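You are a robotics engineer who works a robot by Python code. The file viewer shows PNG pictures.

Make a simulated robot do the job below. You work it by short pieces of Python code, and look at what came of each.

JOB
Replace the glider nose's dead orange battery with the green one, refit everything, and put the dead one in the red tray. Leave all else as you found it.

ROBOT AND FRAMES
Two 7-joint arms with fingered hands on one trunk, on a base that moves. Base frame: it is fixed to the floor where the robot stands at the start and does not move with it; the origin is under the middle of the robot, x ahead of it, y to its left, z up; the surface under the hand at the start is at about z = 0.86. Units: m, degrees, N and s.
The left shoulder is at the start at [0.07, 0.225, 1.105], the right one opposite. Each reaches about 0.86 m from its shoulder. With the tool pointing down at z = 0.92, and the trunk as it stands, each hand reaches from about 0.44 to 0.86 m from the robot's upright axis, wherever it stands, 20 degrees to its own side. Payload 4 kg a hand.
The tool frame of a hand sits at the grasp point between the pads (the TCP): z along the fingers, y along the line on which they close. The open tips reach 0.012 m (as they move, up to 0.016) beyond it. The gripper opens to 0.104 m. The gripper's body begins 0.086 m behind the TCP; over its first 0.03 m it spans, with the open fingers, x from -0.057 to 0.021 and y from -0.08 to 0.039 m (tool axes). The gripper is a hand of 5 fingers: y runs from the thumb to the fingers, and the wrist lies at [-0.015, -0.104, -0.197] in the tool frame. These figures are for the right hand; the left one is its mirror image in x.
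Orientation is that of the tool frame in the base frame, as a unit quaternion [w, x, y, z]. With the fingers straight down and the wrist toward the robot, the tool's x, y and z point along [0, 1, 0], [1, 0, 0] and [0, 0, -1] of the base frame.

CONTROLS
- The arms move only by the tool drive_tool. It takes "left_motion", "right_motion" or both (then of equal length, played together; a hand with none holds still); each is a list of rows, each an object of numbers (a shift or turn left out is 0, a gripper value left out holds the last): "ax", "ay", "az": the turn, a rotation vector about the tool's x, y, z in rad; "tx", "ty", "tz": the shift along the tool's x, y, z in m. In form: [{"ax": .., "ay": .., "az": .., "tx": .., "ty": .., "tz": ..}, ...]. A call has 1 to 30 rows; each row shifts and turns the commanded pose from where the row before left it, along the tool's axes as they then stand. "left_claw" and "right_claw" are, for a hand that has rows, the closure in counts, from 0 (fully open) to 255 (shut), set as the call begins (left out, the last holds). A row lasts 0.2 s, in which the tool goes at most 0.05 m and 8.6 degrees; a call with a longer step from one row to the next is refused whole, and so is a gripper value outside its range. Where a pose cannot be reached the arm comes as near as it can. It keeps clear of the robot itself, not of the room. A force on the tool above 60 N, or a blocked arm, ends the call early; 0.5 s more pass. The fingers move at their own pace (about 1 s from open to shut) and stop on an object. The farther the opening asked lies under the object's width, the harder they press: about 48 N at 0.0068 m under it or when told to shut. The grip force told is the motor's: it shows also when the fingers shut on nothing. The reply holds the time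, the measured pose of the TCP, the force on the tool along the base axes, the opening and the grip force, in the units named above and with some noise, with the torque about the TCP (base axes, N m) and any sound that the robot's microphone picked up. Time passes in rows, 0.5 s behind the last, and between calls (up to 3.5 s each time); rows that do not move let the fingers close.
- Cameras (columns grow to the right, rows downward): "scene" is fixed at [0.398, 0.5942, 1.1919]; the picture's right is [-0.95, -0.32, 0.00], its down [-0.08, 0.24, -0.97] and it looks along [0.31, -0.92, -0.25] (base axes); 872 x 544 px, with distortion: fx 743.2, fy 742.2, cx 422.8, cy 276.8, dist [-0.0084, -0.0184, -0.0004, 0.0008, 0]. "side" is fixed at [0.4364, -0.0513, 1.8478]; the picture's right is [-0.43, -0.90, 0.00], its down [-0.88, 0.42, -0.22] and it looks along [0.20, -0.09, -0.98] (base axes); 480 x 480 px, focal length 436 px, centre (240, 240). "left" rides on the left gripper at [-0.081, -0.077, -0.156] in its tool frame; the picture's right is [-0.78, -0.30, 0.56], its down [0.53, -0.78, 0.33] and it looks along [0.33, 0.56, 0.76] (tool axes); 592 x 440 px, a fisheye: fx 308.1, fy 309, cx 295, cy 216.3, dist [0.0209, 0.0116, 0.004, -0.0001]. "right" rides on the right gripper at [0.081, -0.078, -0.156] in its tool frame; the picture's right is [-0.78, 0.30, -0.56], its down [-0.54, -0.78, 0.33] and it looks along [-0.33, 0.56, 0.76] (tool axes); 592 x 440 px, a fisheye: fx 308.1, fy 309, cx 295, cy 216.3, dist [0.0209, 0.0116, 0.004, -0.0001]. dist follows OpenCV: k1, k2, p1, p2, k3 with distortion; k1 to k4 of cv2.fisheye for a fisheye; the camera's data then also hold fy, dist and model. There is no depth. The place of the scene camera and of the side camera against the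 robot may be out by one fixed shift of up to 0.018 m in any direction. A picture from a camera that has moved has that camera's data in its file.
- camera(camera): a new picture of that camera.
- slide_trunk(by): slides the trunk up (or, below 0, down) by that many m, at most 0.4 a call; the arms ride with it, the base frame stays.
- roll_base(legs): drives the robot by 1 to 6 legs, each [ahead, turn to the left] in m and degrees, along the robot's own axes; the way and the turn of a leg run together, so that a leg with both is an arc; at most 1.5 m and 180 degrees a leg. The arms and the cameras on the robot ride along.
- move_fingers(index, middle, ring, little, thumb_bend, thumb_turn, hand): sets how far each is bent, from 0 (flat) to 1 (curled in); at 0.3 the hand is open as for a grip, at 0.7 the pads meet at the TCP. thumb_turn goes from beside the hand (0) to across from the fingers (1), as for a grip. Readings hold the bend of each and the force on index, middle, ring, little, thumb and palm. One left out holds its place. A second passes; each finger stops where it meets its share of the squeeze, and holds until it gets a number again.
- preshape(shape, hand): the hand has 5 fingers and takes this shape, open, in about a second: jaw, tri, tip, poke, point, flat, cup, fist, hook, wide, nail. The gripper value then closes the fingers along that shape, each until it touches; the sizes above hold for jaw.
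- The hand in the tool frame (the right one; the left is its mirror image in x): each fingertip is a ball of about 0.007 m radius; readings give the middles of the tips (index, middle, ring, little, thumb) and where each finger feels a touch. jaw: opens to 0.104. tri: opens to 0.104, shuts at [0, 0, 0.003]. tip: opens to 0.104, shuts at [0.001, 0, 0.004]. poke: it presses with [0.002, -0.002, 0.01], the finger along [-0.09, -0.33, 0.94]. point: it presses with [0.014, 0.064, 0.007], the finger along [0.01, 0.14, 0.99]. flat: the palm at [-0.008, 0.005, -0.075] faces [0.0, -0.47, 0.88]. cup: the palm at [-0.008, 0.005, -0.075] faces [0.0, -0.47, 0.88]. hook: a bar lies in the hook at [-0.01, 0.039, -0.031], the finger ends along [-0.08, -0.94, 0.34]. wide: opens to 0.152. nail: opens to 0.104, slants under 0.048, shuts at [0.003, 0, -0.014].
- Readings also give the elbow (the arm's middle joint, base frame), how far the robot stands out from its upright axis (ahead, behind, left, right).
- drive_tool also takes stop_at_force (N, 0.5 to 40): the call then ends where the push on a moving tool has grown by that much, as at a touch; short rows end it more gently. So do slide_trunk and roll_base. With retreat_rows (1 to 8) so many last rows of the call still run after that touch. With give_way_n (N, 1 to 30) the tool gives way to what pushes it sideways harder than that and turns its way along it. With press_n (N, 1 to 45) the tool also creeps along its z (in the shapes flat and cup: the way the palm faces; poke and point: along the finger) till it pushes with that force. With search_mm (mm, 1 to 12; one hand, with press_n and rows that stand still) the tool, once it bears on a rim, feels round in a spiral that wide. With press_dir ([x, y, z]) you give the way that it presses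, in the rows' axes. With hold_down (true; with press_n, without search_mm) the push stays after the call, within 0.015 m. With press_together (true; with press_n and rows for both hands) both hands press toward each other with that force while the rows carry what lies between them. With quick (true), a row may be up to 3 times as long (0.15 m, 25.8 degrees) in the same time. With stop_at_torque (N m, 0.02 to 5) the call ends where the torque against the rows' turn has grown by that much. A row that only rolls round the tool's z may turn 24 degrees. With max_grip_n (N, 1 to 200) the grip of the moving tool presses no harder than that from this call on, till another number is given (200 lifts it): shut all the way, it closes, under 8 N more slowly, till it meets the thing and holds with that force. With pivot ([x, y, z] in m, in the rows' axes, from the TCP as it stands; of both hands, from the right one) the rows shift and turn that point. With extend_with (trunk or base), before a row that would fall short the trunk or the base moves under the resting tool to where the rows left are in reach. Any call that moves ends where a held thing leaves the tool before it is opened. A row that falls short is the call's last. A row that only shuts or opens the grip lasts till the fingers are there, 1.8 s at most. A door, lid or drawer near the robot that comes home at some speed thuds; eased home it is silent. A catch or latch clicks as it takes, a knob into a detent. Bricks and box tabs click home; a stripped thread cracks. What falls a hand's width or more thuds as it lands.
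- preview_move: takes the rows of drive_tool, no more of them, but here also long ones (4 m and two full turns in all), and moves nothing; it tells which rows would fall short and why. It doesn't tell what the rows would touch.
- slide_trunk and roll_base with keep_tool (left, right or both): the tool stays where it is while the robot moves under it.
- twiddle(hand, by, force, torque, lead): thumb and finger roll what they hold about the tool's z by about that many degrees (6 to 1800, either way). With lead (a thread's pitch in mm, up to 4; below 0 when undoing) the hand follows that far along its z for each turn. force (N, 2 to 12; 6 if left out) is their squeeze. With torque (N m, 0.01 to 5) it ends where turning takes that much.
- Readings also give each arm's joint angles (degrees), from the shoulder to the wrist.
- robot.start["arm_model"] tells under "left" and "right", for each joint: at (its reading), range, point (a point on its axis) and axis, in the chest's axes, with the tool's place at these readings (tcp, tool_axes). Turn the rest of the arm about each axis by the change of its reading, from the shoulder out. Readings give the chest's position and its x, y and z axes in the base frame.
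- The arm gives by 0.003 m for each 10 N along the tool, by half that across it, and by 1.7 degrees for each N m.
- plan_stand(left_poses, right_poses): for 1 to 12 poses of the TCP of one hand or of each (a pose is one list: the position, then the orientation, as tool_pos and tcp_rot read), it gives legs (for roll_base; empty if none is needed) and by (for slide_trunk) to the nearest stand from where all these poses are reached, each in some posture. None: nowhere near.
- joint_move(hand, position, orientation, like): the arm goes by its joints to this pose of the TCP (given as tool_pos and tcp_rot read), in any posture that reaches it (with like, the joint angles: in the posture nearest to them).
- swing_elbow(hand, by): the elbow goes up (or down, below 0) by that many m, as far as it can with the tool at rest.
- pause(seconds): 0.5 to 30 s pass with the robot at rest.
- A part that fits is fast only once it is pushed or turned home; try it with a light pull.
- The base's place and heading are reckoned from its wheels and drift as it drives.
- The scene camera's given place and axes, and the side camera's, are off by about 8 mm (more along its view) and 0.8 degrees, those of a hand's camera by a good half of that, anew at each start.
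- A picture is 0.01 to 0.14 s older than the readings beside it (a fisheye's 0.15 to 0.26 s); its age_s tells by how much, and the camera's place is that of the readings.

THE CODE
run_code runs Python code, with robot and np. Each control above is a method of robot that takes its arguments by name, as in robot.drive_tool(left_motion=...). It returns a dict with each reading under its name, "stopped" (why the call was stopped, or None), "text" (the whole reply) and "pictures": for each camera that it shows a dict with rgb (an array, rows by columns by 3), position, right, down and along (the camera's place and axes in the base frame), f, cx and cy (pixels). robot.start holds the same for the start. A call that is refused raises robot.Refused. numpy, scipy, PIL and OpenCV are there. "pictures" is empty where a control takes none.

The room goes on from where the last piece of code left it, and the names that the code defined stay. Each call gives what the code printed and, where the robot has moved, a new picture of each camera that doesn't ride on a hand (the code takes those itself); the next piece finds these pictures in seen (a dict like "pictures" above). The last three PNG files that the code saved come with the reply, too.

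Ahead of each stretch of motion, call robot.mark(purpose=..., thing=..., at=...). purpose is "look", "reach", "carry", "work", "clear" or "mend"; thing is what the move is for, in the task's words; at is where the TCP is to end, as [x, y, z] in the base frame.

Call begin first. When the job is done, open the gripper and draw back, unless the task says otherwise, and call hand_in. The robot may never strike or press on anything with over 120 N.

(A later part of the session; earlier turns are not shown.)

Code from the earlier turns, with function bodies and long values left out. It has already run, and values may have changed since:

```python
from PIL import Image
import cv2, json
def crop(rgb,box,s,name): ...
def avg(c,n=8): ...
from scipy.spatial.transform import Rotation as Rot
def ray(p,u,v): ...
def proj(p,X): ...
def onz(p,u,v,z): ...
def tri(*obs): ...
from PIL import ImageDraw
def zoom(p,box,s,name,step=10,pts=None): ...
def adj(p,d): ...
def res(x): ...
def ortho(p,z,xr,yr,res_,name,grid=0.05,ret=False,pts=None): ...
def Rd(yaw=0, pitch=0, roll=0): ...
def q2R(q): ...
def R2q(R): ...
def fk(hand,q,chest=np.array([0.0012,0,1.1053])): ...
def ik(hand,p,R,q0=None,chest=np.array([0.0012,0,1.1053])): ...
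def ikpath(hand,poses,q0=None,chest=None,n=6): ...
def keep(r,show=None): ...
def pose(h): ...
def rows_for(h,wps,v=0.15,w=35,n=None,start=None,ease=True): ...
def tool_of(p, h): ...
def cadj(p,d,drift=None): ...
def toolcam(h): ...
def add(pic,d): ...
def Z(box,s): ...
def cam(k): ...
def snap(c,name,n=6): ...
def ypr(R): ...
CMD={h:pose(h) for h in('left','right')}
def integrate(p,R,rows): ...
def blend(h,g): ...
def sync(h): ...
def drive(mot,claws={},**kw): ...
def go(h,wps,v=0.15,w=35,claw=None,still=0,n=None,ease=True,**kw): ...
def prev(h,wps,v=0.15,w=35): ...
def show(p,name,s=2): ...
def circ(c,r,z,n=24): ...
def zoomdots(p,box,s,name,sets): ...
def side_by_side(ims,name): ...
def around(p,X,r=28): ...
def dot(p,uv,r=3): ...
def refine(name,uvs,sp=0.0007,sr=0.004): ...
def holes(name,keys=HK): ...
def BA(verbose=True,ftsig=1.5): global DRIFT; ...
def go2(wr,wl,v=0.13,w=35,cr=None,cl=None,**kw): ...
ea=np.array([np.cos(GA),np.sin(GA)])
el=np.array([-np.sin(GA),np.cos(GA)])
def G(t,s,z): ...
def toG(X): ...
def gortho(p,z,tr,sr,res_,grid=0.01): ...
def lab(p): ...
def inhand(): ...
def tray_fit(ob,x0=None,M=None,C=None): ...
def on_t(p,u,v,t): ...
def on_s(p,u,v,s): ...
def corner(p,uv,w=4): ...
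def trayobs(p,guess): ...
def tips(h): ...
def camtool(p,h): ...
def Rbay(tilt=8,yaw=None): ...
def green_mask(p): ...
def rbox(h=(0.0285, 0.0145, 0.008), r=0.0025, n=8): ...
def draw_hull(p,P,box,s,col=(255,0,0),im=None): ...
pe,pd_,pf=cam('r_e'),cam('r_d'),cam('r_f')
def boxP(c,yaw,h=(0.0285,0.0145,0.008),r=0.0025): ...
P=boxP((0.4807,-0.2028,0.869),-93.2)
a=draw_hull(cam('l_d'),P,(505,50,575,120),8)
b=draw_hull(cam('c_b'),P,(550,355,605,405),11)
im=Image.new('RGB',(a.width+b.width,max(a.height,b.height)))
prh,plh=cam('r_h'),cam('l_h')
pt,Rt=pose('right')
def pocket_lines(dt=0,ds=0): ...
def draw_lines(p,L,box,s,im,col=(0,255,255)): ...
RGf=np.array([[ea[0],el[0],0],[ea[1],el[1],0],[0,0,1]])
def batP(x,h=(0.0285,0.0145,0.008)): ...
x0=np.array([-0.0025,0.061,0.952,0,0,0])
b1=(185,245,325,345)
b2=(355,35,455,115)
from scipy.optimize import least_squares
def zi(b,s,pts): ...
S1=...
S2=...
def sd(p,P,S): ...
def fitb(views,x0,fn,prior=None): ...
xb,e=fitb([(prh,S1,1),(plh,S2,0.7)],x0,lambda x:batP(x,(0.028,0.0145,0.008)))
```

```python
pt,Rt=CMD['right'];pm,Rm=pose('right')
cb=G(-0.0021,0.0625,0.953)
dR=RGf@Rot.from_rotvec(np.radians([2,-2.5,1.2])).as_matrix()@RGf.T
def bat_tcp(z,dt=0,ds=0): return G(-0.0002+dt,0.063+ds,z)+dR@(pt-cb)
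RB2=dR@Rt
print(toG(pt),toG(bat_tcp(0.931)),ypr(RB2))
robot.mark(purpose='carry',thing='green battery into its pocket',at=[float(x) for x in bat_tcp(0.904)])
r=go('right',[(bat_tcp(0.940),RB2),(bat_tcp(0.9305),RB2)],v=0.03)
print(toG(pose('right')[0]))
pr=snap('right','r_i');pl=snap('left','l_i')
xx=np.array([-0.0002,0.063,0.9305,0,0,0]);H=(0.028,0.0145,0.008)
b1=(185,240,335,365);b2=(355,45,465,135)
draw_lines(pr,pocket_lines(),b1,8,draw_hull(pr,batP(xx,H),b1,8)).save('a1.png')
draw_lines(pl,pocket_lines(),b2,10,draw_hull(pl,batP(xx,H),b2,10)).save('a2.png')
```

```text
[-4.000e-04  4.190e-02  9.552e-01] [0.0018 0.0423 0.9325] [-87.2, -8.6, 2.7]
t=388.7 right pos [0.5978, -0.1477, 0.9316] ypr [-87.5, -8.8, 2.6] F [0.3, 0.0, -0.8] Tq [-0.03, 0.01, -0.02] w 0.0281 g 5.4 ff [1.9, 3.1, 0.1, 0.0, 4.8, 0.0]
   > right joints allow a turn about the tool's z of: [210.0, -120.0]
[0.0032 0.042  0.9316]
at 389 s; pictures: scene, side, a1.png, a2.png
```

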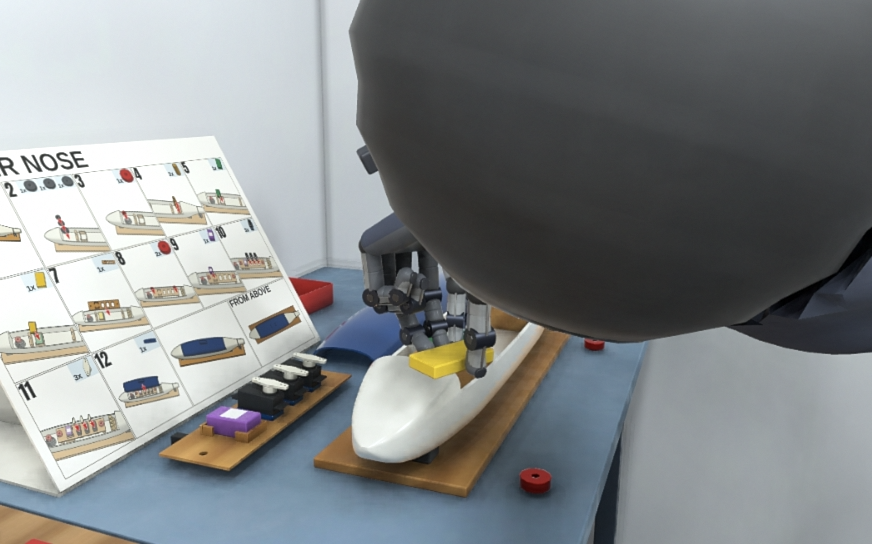

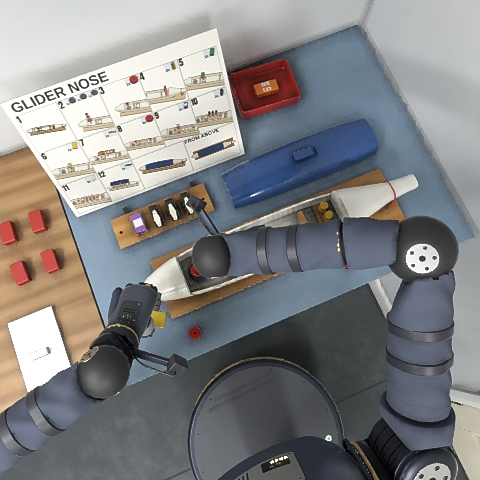

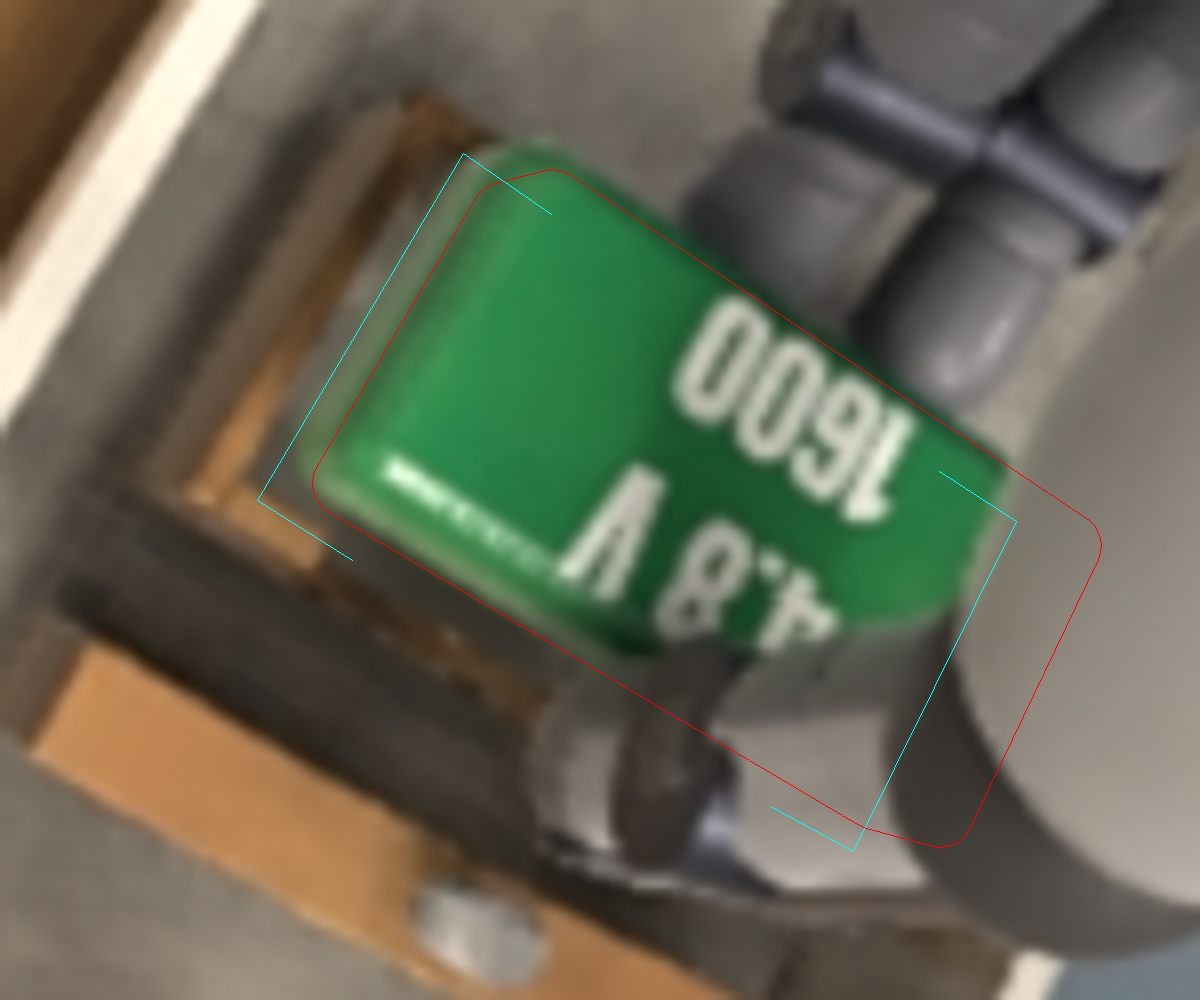

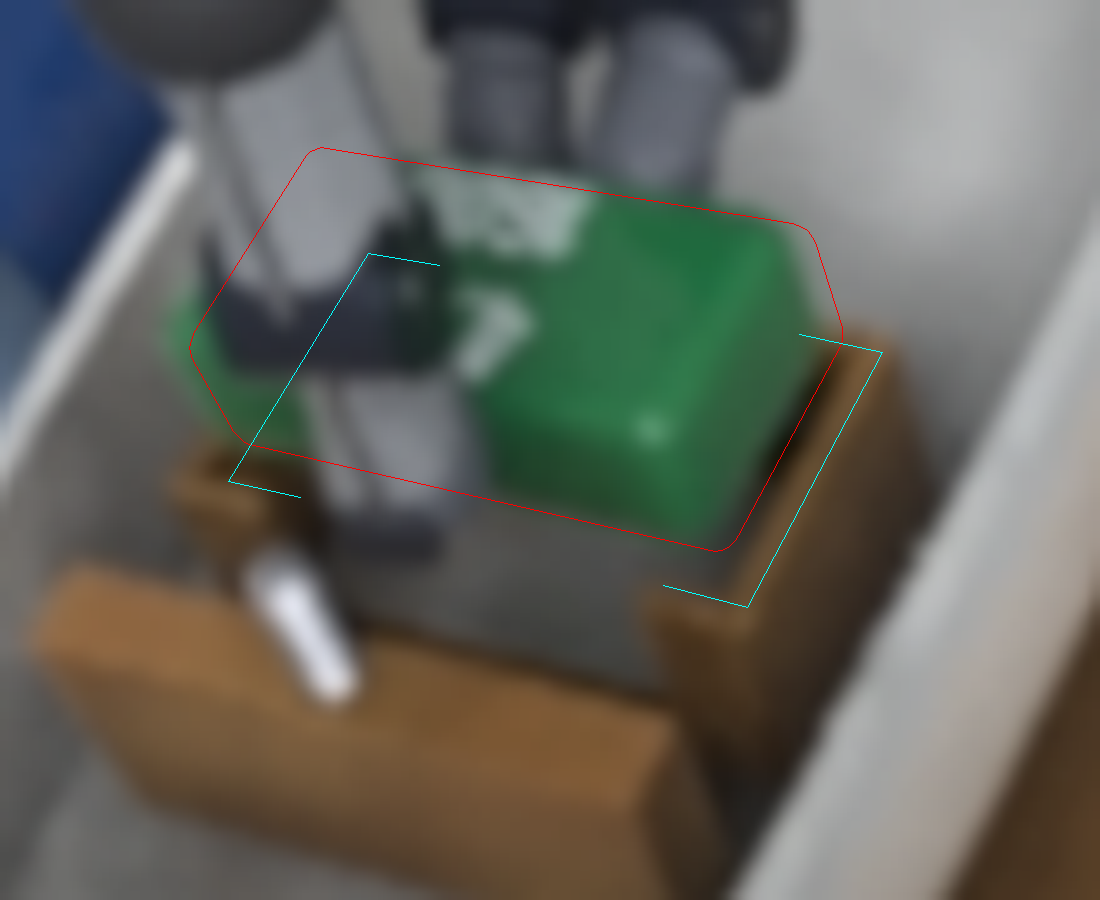

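```python
p0=CMD['right'][0].copy()
tg=bat_tcp(0.901);tg[:2]=(tg[:2]+p0[:2])/2
r=go('right',[(tg,RB2)],v=0.02,stop_at_force=3)
print(toG(pose('right')[0]),r['right_fingertips'])
pr=snap('right','r_j');pl=snap('left','l_j')
xx=np.array([-0.0002,0.063,0.904,0,0,0])
b1=(185,230,345,385);b2=(355,55,465,145)
draw_lines(pr,pocket_lines(),b1,7,draw_hull(pr,batP(xx,H),b1,7)).save('a1.png')
draw_lines(pl,pocket_lines(),b2,10,draw_hull(pl,batP(xx,H),b2,10)).save('a2.png')
```

```text
STOPPED: stopped in row 6 (right hand): the force on the tool changed by as much as was asked; the commanded pose now lies on the row's line, as far along as the tool got
t=390.4 right pos [0.5962, -0.1483, 0.9206] ypr [-87.5, -8.8, 2.6] F [0.6, 0.8, -0.4] Tq [-0.05, 0.04, 0.01] w 0.0285 g 4.5 ff [1.9, 3.0, 0.0, 0.0, 4.9, 0.1]
   > right joints allow a turn about the tool's z of: [210.0, -120.0]
   > stopped in row 6 (right hand): the force on the tool changed by as much as was asked; the commanded pose now lies on the row's line, as far along as the tool got
[0.0016 0.0413 0.9206] [[0.0058, 0.0011, 0.002], [-0.0106, -0.002, -0.001], [-0.0249, -0.0064, -0.0551], [-0.0371, -0.008, -0.0622], [-0.0017, -0.0418, 0.0042]]
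at 390 s; pictures: scene, side, a1.png, a2.png
```

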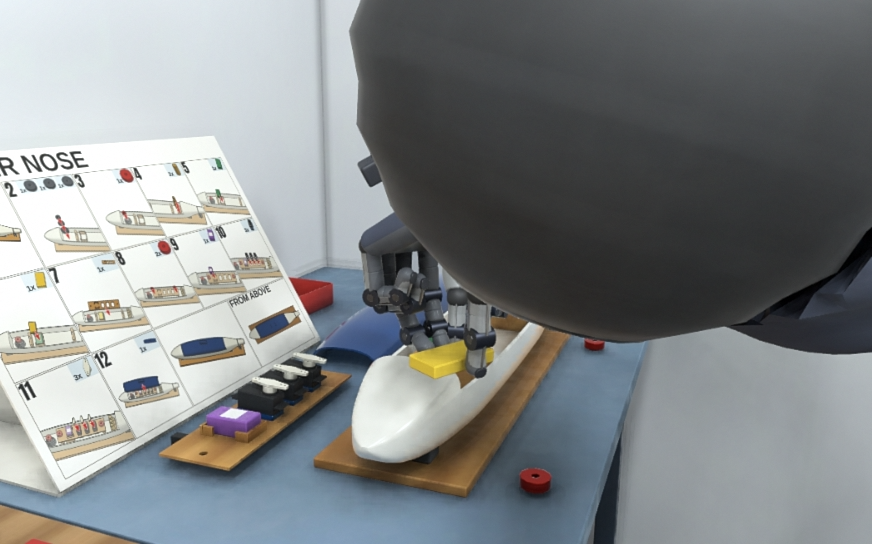

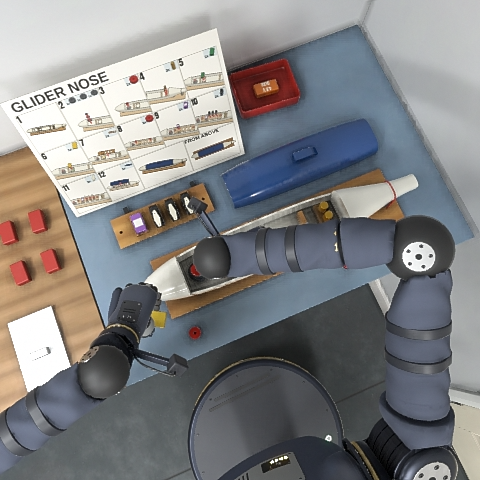

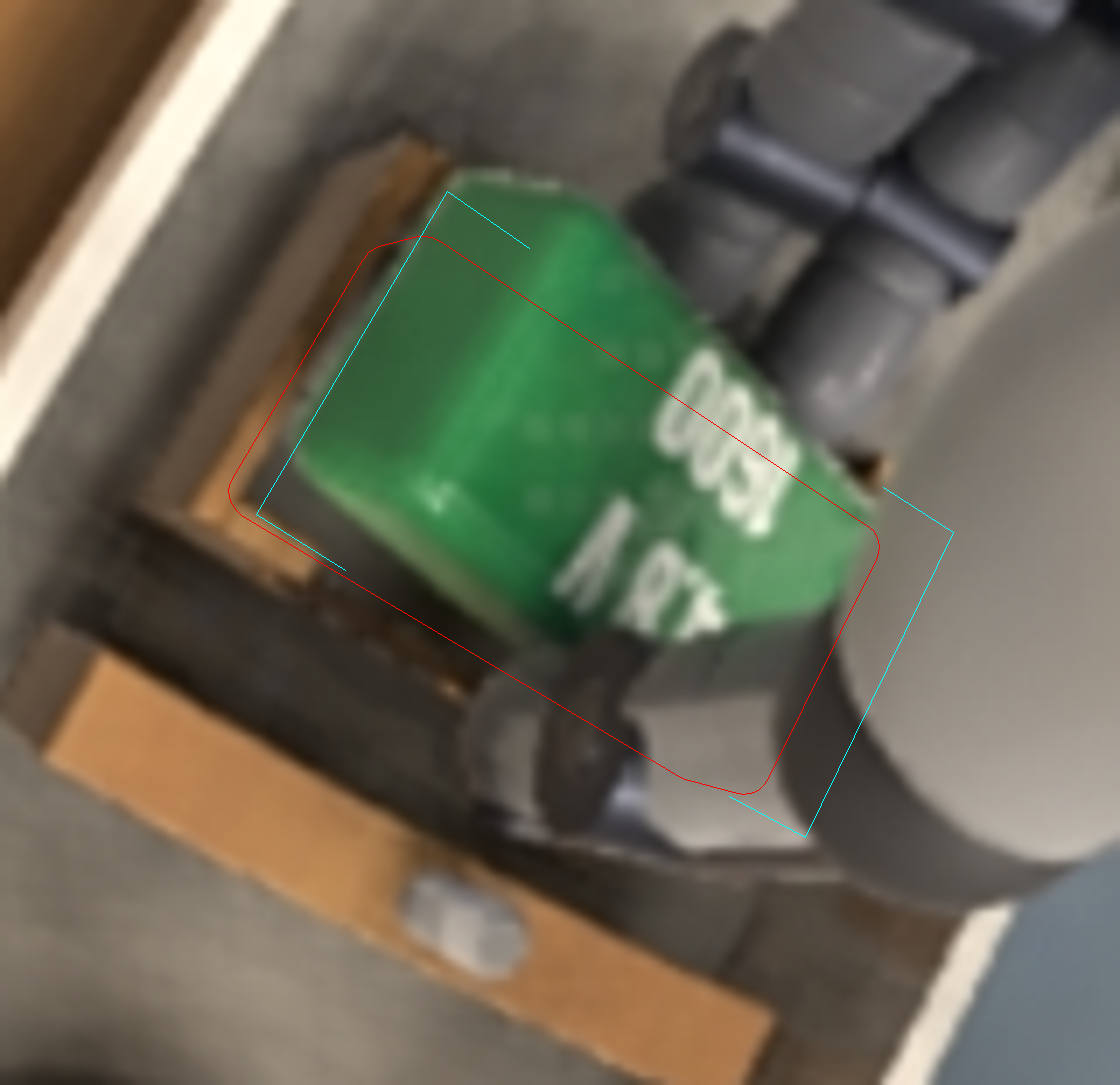

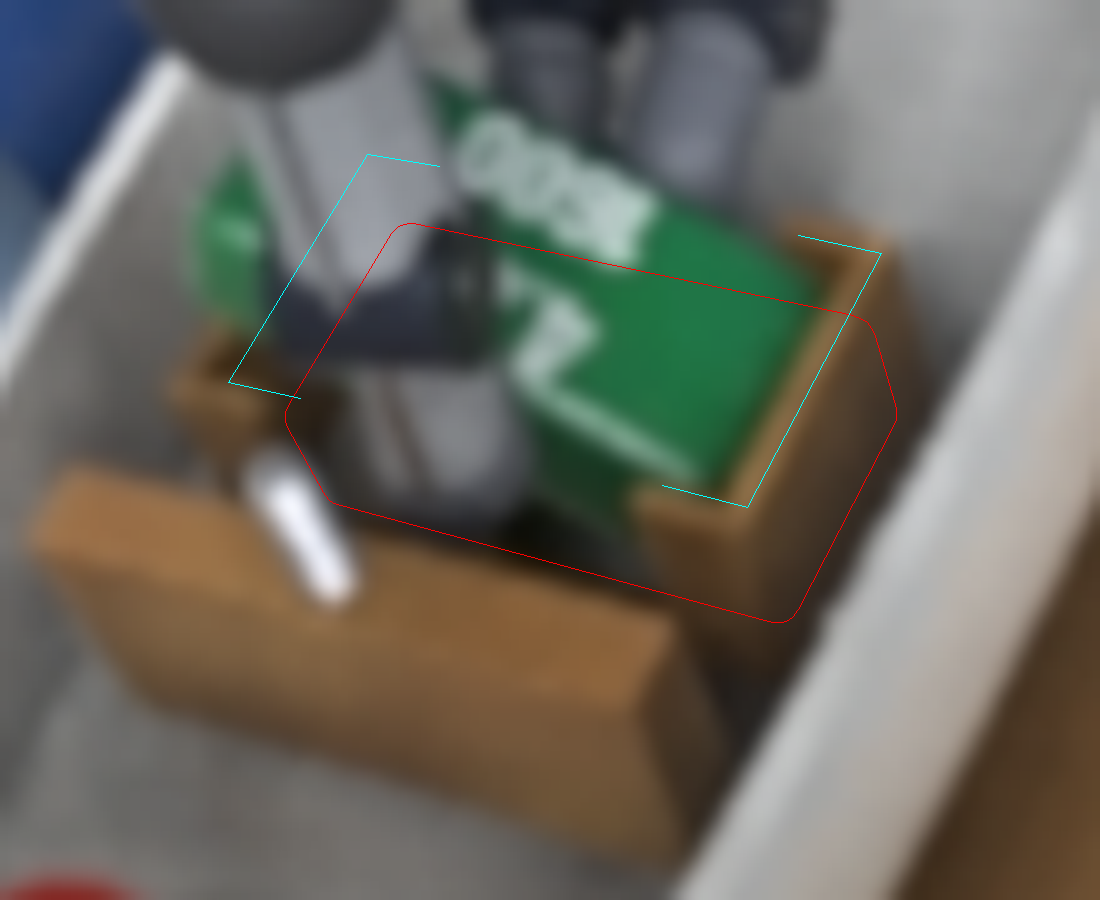

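```python
prj,plj=cam('r_j'),cam('l_j')
bb=(205,238,275,325)
zoom(prj,bb,13,'a1.png',step=5)
S1=zi(b1,7,[(470,170),(520,173),(580,190),(625,225),(700,307),(760,375),(850,477),(440,195),(380,290),(300,420),(290,450),(330,500),(420,570),(500,630)])
S2=zi(b2,10,[(440,70),(520,112),(650,183),(730,225),(800,270),(225,170),(190,235),(205,290),(560,500),(610,545)])+[2.4,-0.2]
x0=np.array([-0.0002,0.062,0.920,0,-20,0])
xb,e=fitb([(prj,S1,1),(plj,S2,0.7)],x0,lambda x:batP(x,H));print(np.round(xb[:3],4),np.round(xb[3:],1),e)
draw_lines(prj,pocket_lines(),b1,7,draw_hull(prj,batP(xb,H),b1,7)).save('a2.png')
draw_lines(plj,pocket_lines(),b2,10,draw_hull(plj,batP(xb,H),b2,10)).save('a3.png')
Pb=np.array([toG(q) for q in batP(xb,H)]);print(Pb.min(0),Pb.max(0))
```

```text
[0.0035 0.0615 0.9216] [  2.3 -23.9  -2.3] 0.6074606796545476
[-0.0249  0.0456  0.9032] [0.0319 0.0773 0.94  ]
at 390 s; pictures: a1.png, a2.png, a3.png
```

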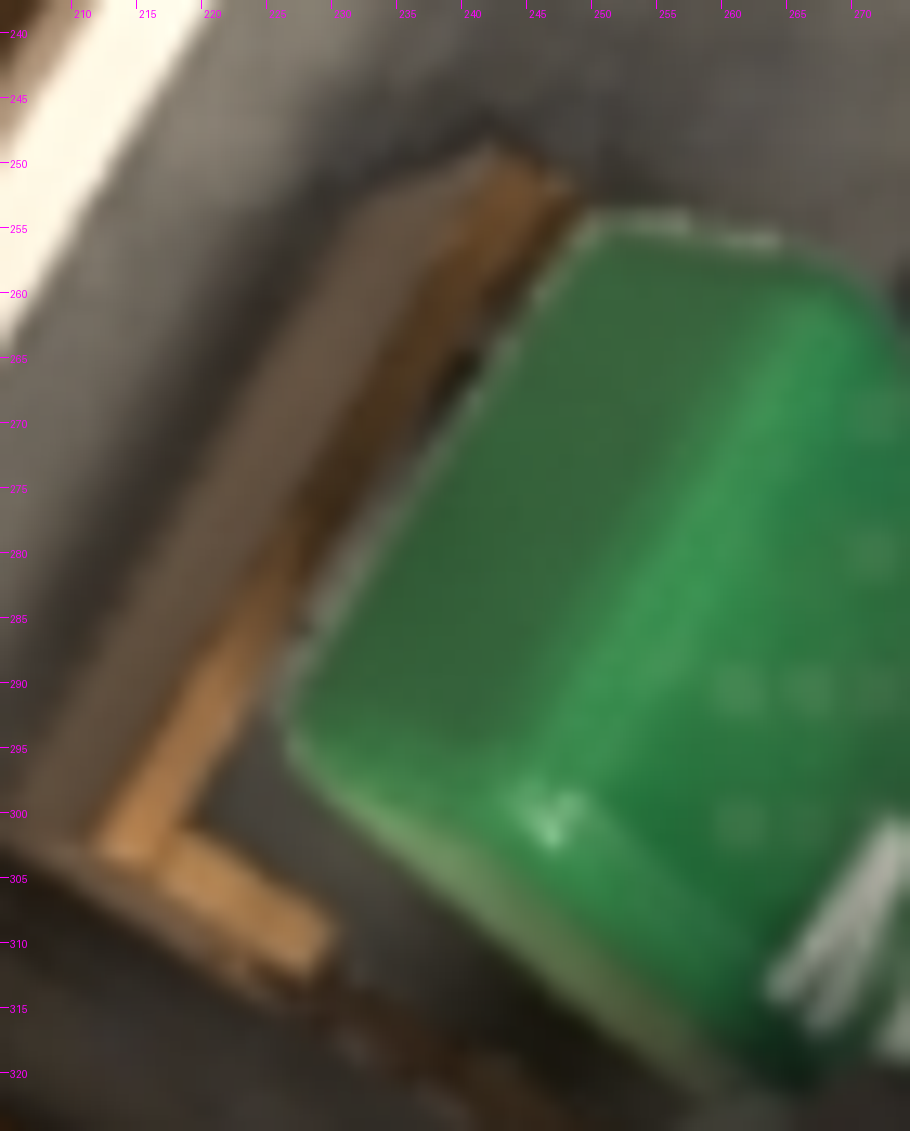

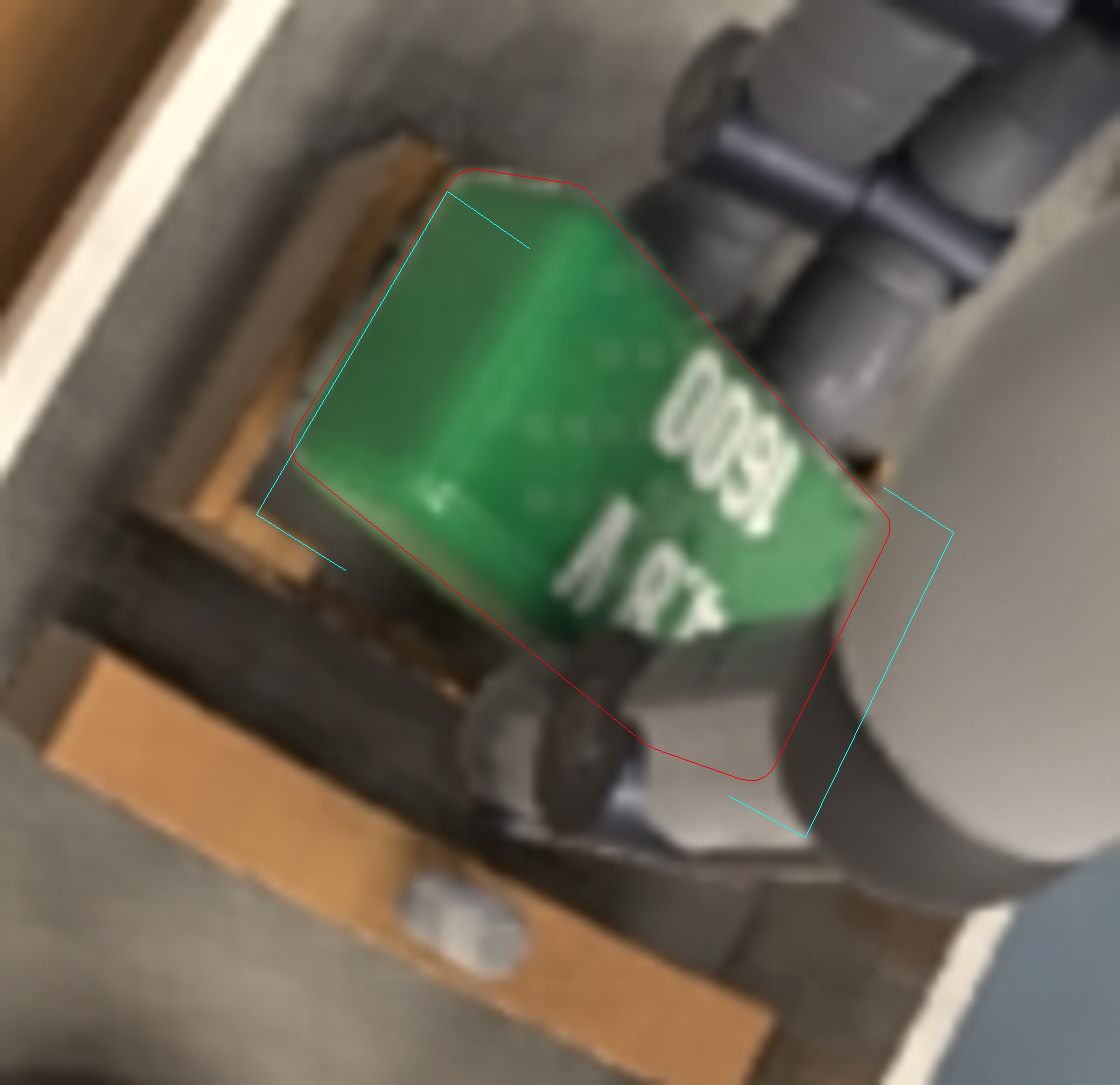

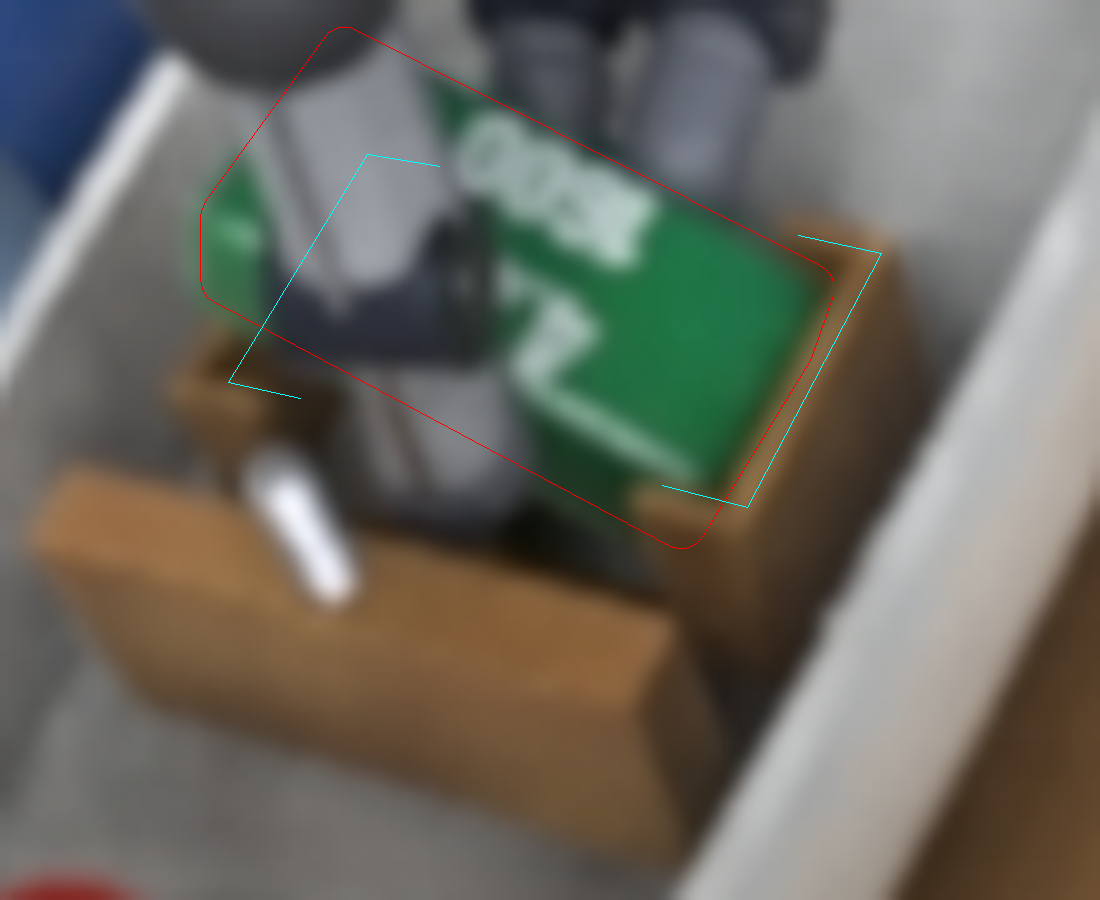

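```python
pm,Rm=pose('right');print(toG(pm),toG(CMD['right'][0]))
pt,Rt=CMD['right']
cb=G(0.0035,0.0615,0.9216)+(pt-pm)
def mv(dt,ds,dz,rx,ry,rz):
    D=RGf@Rot.from_euler('xyz',[rx,ry,rz],degrees=True).as_matrix()@RGf.T
    return (cb+np.r_[dt*ea+ds*el,dz]+D@(pt-cb),D@Rt)
robot.mark(purpose='mend',thing='green battery, caught on the pocket rim',at=[float(x) for x in mv(-0.0015,0.0016,-0.004,-1,10,2.3)[0]])
r=go('right',[mv(-0.0014,0.0016,0.001,-0.5,2,2.3),mv(-0.0015,0.0016,-0.004,-1,10,2.3)],v=0.01,w=8,stop_at_force=3)
print(toG(pose('right')[0]),r['right_fingertips'])
pr=snap('right','r_k');pl=snap('left','l_k')
zoom(pr,b1,7,'a1.png');zoom(pl,b2,10,'a2.png')
```

```text
[0.0016 0.0413 0.9206] [0.0016 0.0413 0.9206]
t=392.3 right pos [0.596, -0.1443, 0.9185] ypr [-86.5, -8.3, -7.5] F [1.4, 0.9, -0.8] Tq [0.01, 0.02, 0.04] w 0.0281 g 4.5 ff [2.2, 2.8, 0.0, 0.1, 5.0, 0.0]
   > right joints allow a turn about the tool's z of: [220.0, -130.0]
[0.0012 0.0453 0.9185] [[0.0058, 0.0011, 0.002], [-0.0106, -0.002, -0.001], [-0.0249, -0.0064, -0.0551], [-0.0371, -0.008, -0.0622], [-0.0017, -0.0418, 0.0042]]
at 392 s; pictures: scene, side, a1.png, a2.png
```

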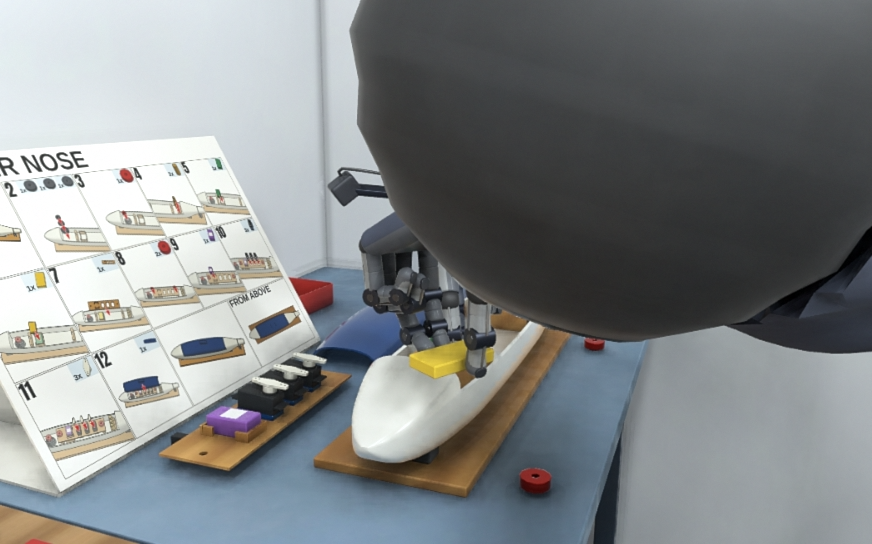

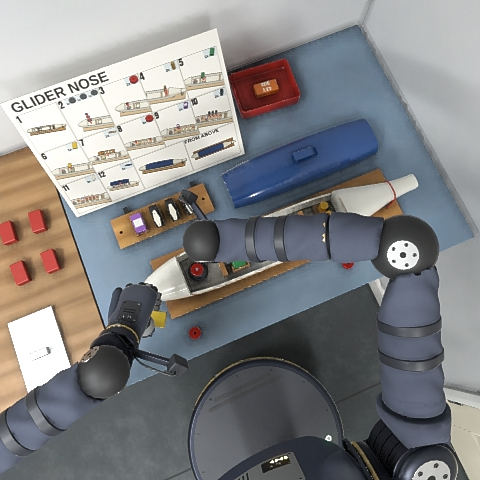

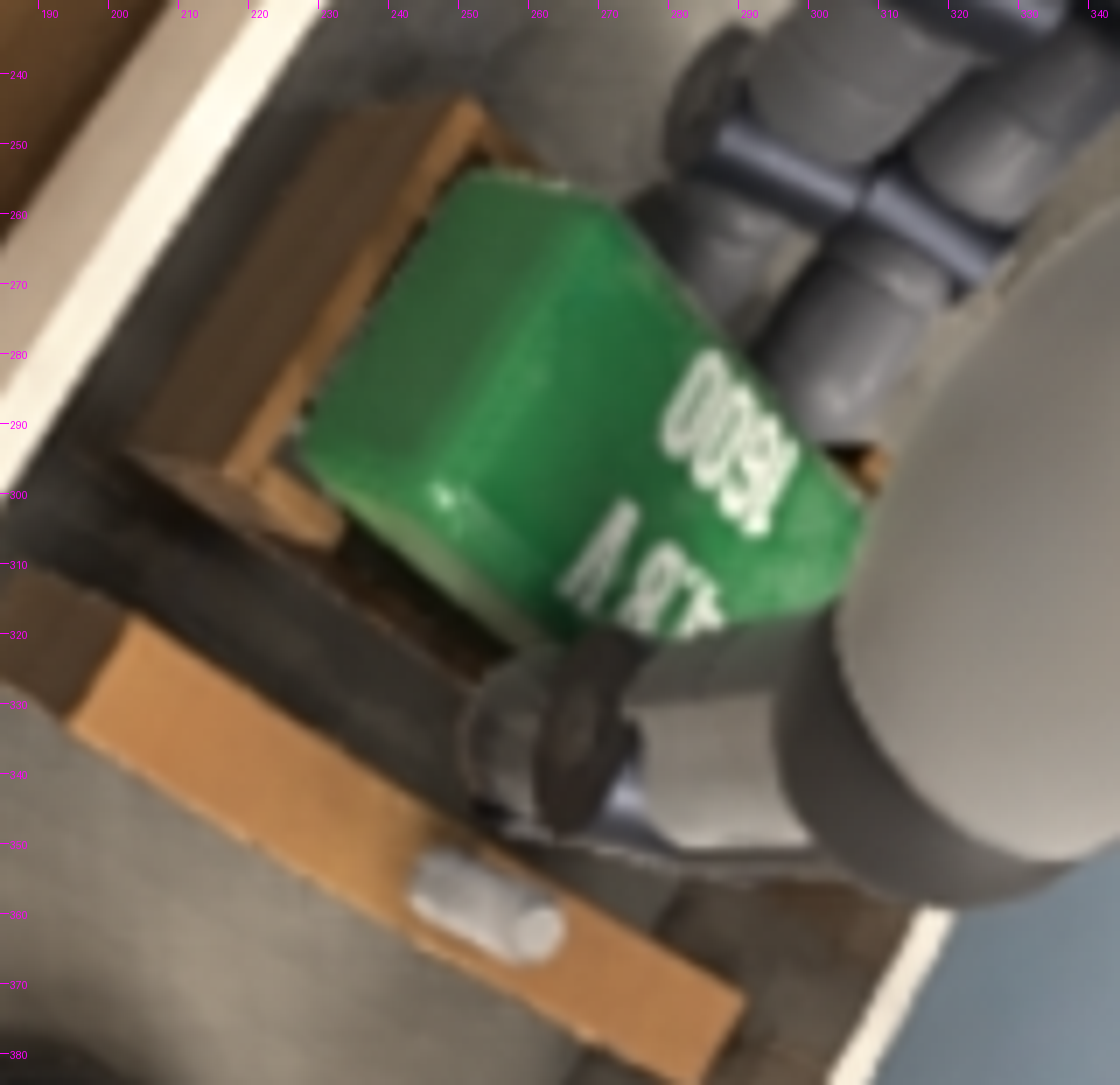

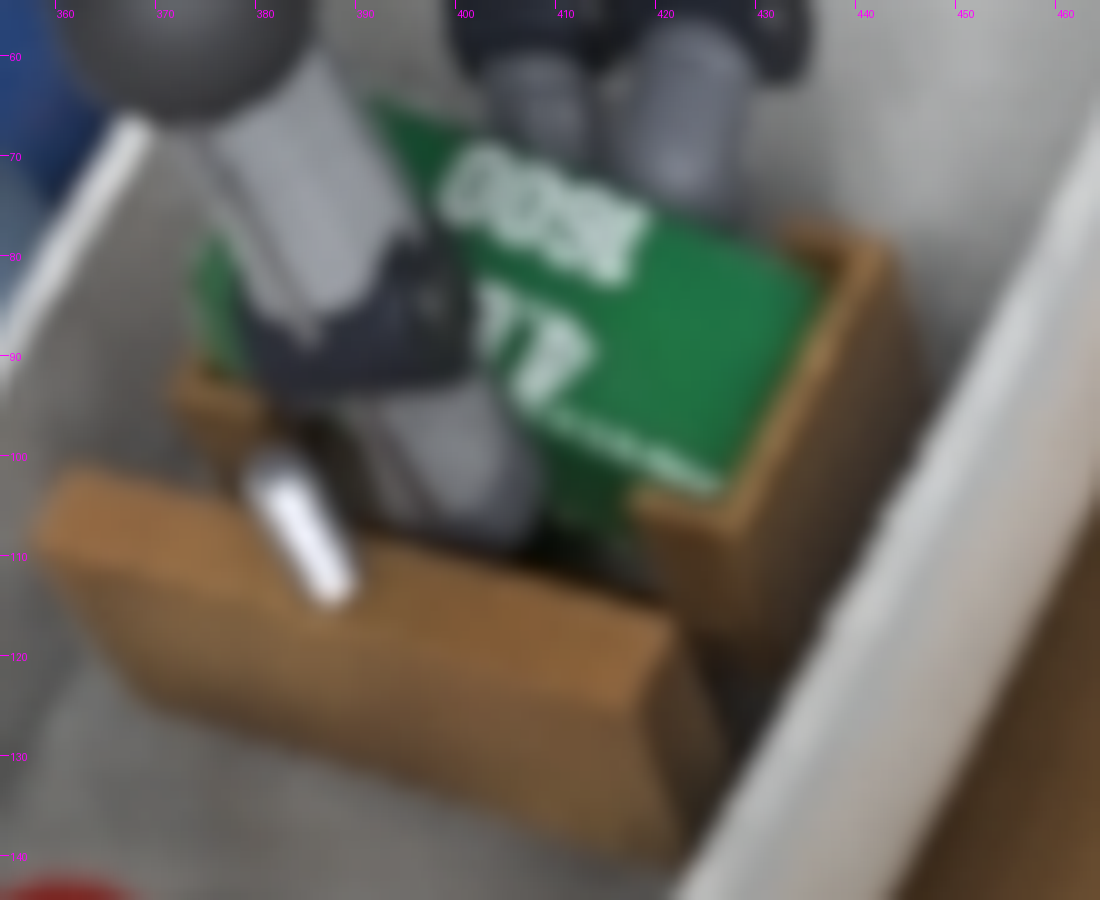

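```python
robot.mark(purpose='carry',thing='green battery into its pocket',at=[float(x) for x in mv(-0.0016,0.0014,-0.0195,-1,13,2.3)[0]])
r=go('right',[mv(-0.0016,0.0014,-0.010,-1,13,2.3),mv(-0.0016,0.0014,-0.020,-1,13,2.3)],v=0.012,w=8,stop_at_force=4)
print(toG(pose('right')[0]),r['right_fingertips'])
pr=snap('right','r_l');pl=snap('left','l_l')
zoom(pr,b1,7,'a1.png');zoom(pl,b2,10,'a2.png')
```

```text
STOPPED: stopped in row 5 (right hand): the force on the tool changed by as much as was asked; the commanded pose now lies on the row's line, as far along as the tool got
t=393.8 right pos [0.5958, -0.1466, 0.9124] ypr [-86.8, -8.6, -10.1] F [-0.4, -0.3, 2.3] Tq [-0.01, 0.02, 0.02] w 0.0281 g 5.3 ff [2.2, 3.1, 0.1, 0.0, 5.4, 0.1]
   > right joints allow a turn about the tool's z of: [220.0, -130.0]
   > stopped in row 5 (right hand): the force on the tool changed by as much as was asked; the commanded pose now lies on the row's line, as far along as the tool got
[0.0011 0.043  0.9124] [[0.0067, 0.0005, 0.0022], [-0.0106, -0.002, -0.001], [-0.0249, -0.0064, -0.0551], [-0.0371, -0.008, -0.0622], [-0.0017, -0.0418, 0.0042]]
at 394 s; pictures: scene, side, a1.png, a2.png
```

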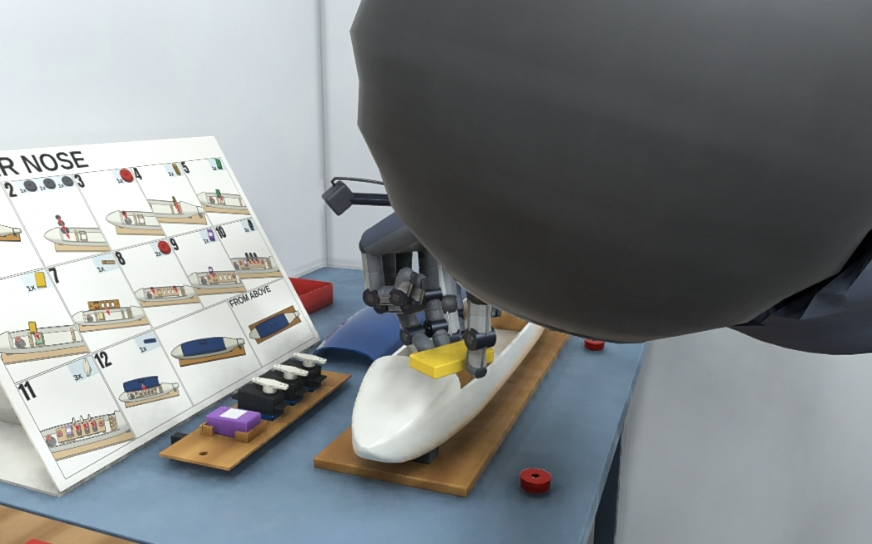

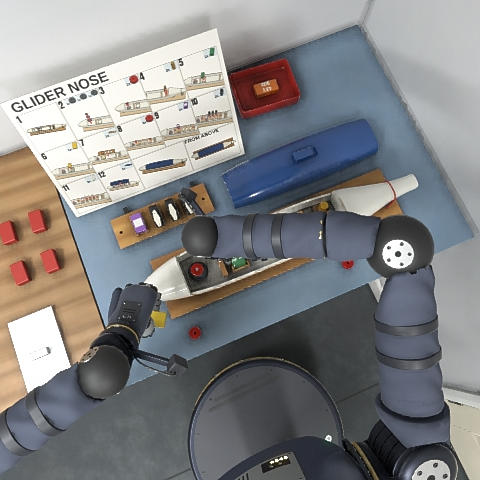

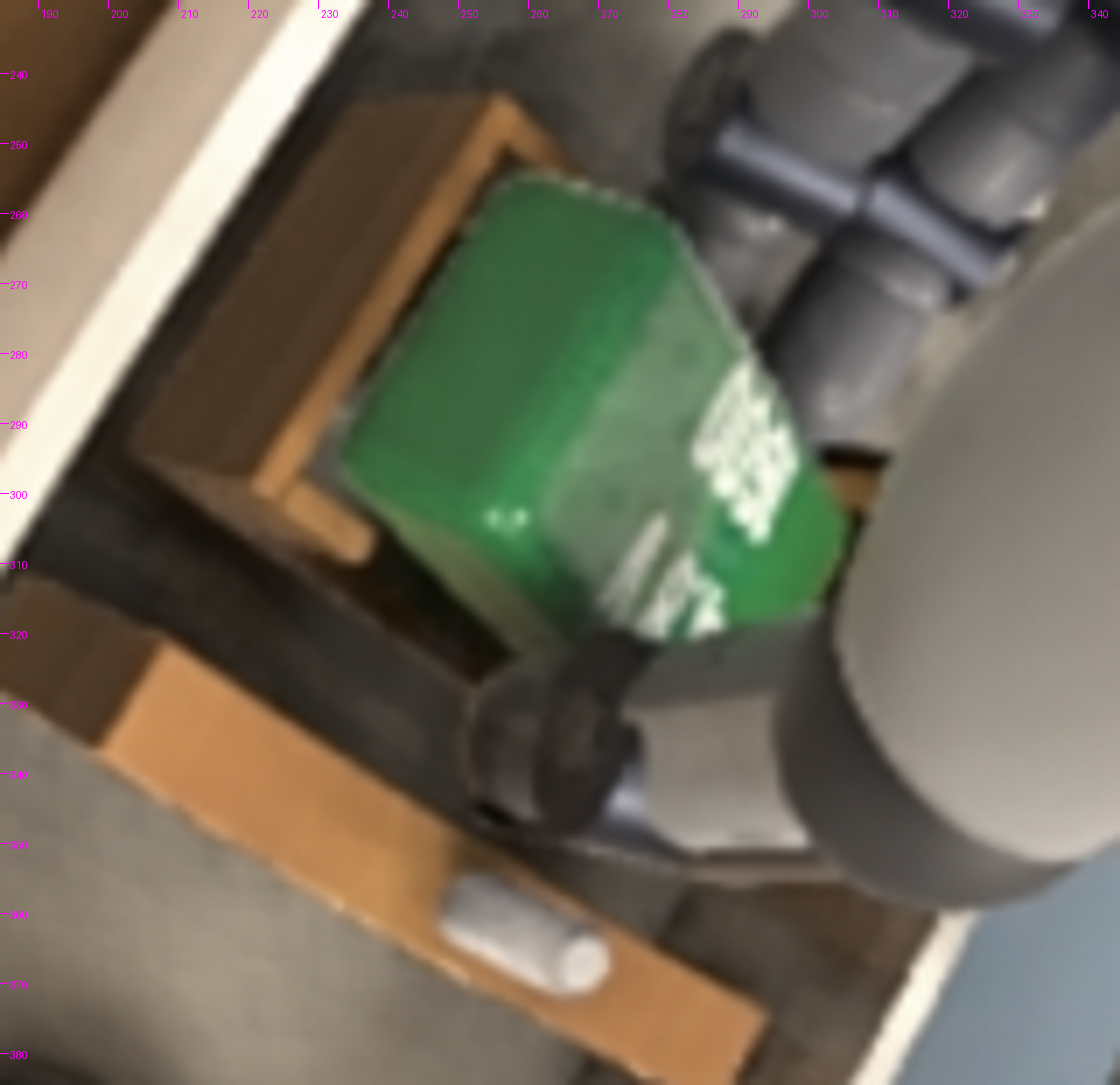

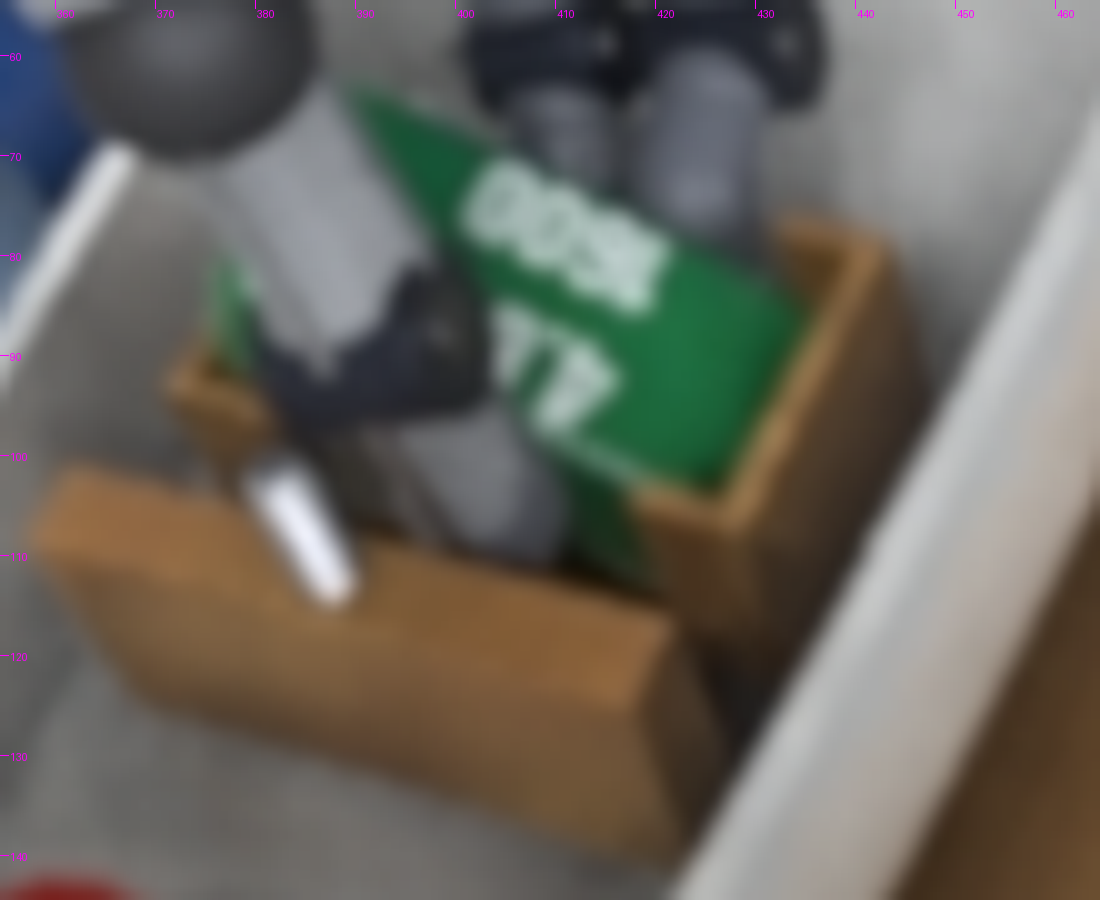

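```python
prl,pll=cam('r_l'),cam('l_l')
bb=(215,236,290,326)
zoom(prl,bb,12,'a1.png',step=5)
zoom(cam('r_k'),bb,12,'a2.png',step=5)
ps=snap('side','s_l',10)
zoom(ps,(215,240,265,285),20,'a3.png',step=5)
```

```text
at 394 s; pictures: a1.png, a2.png, a3.png
```

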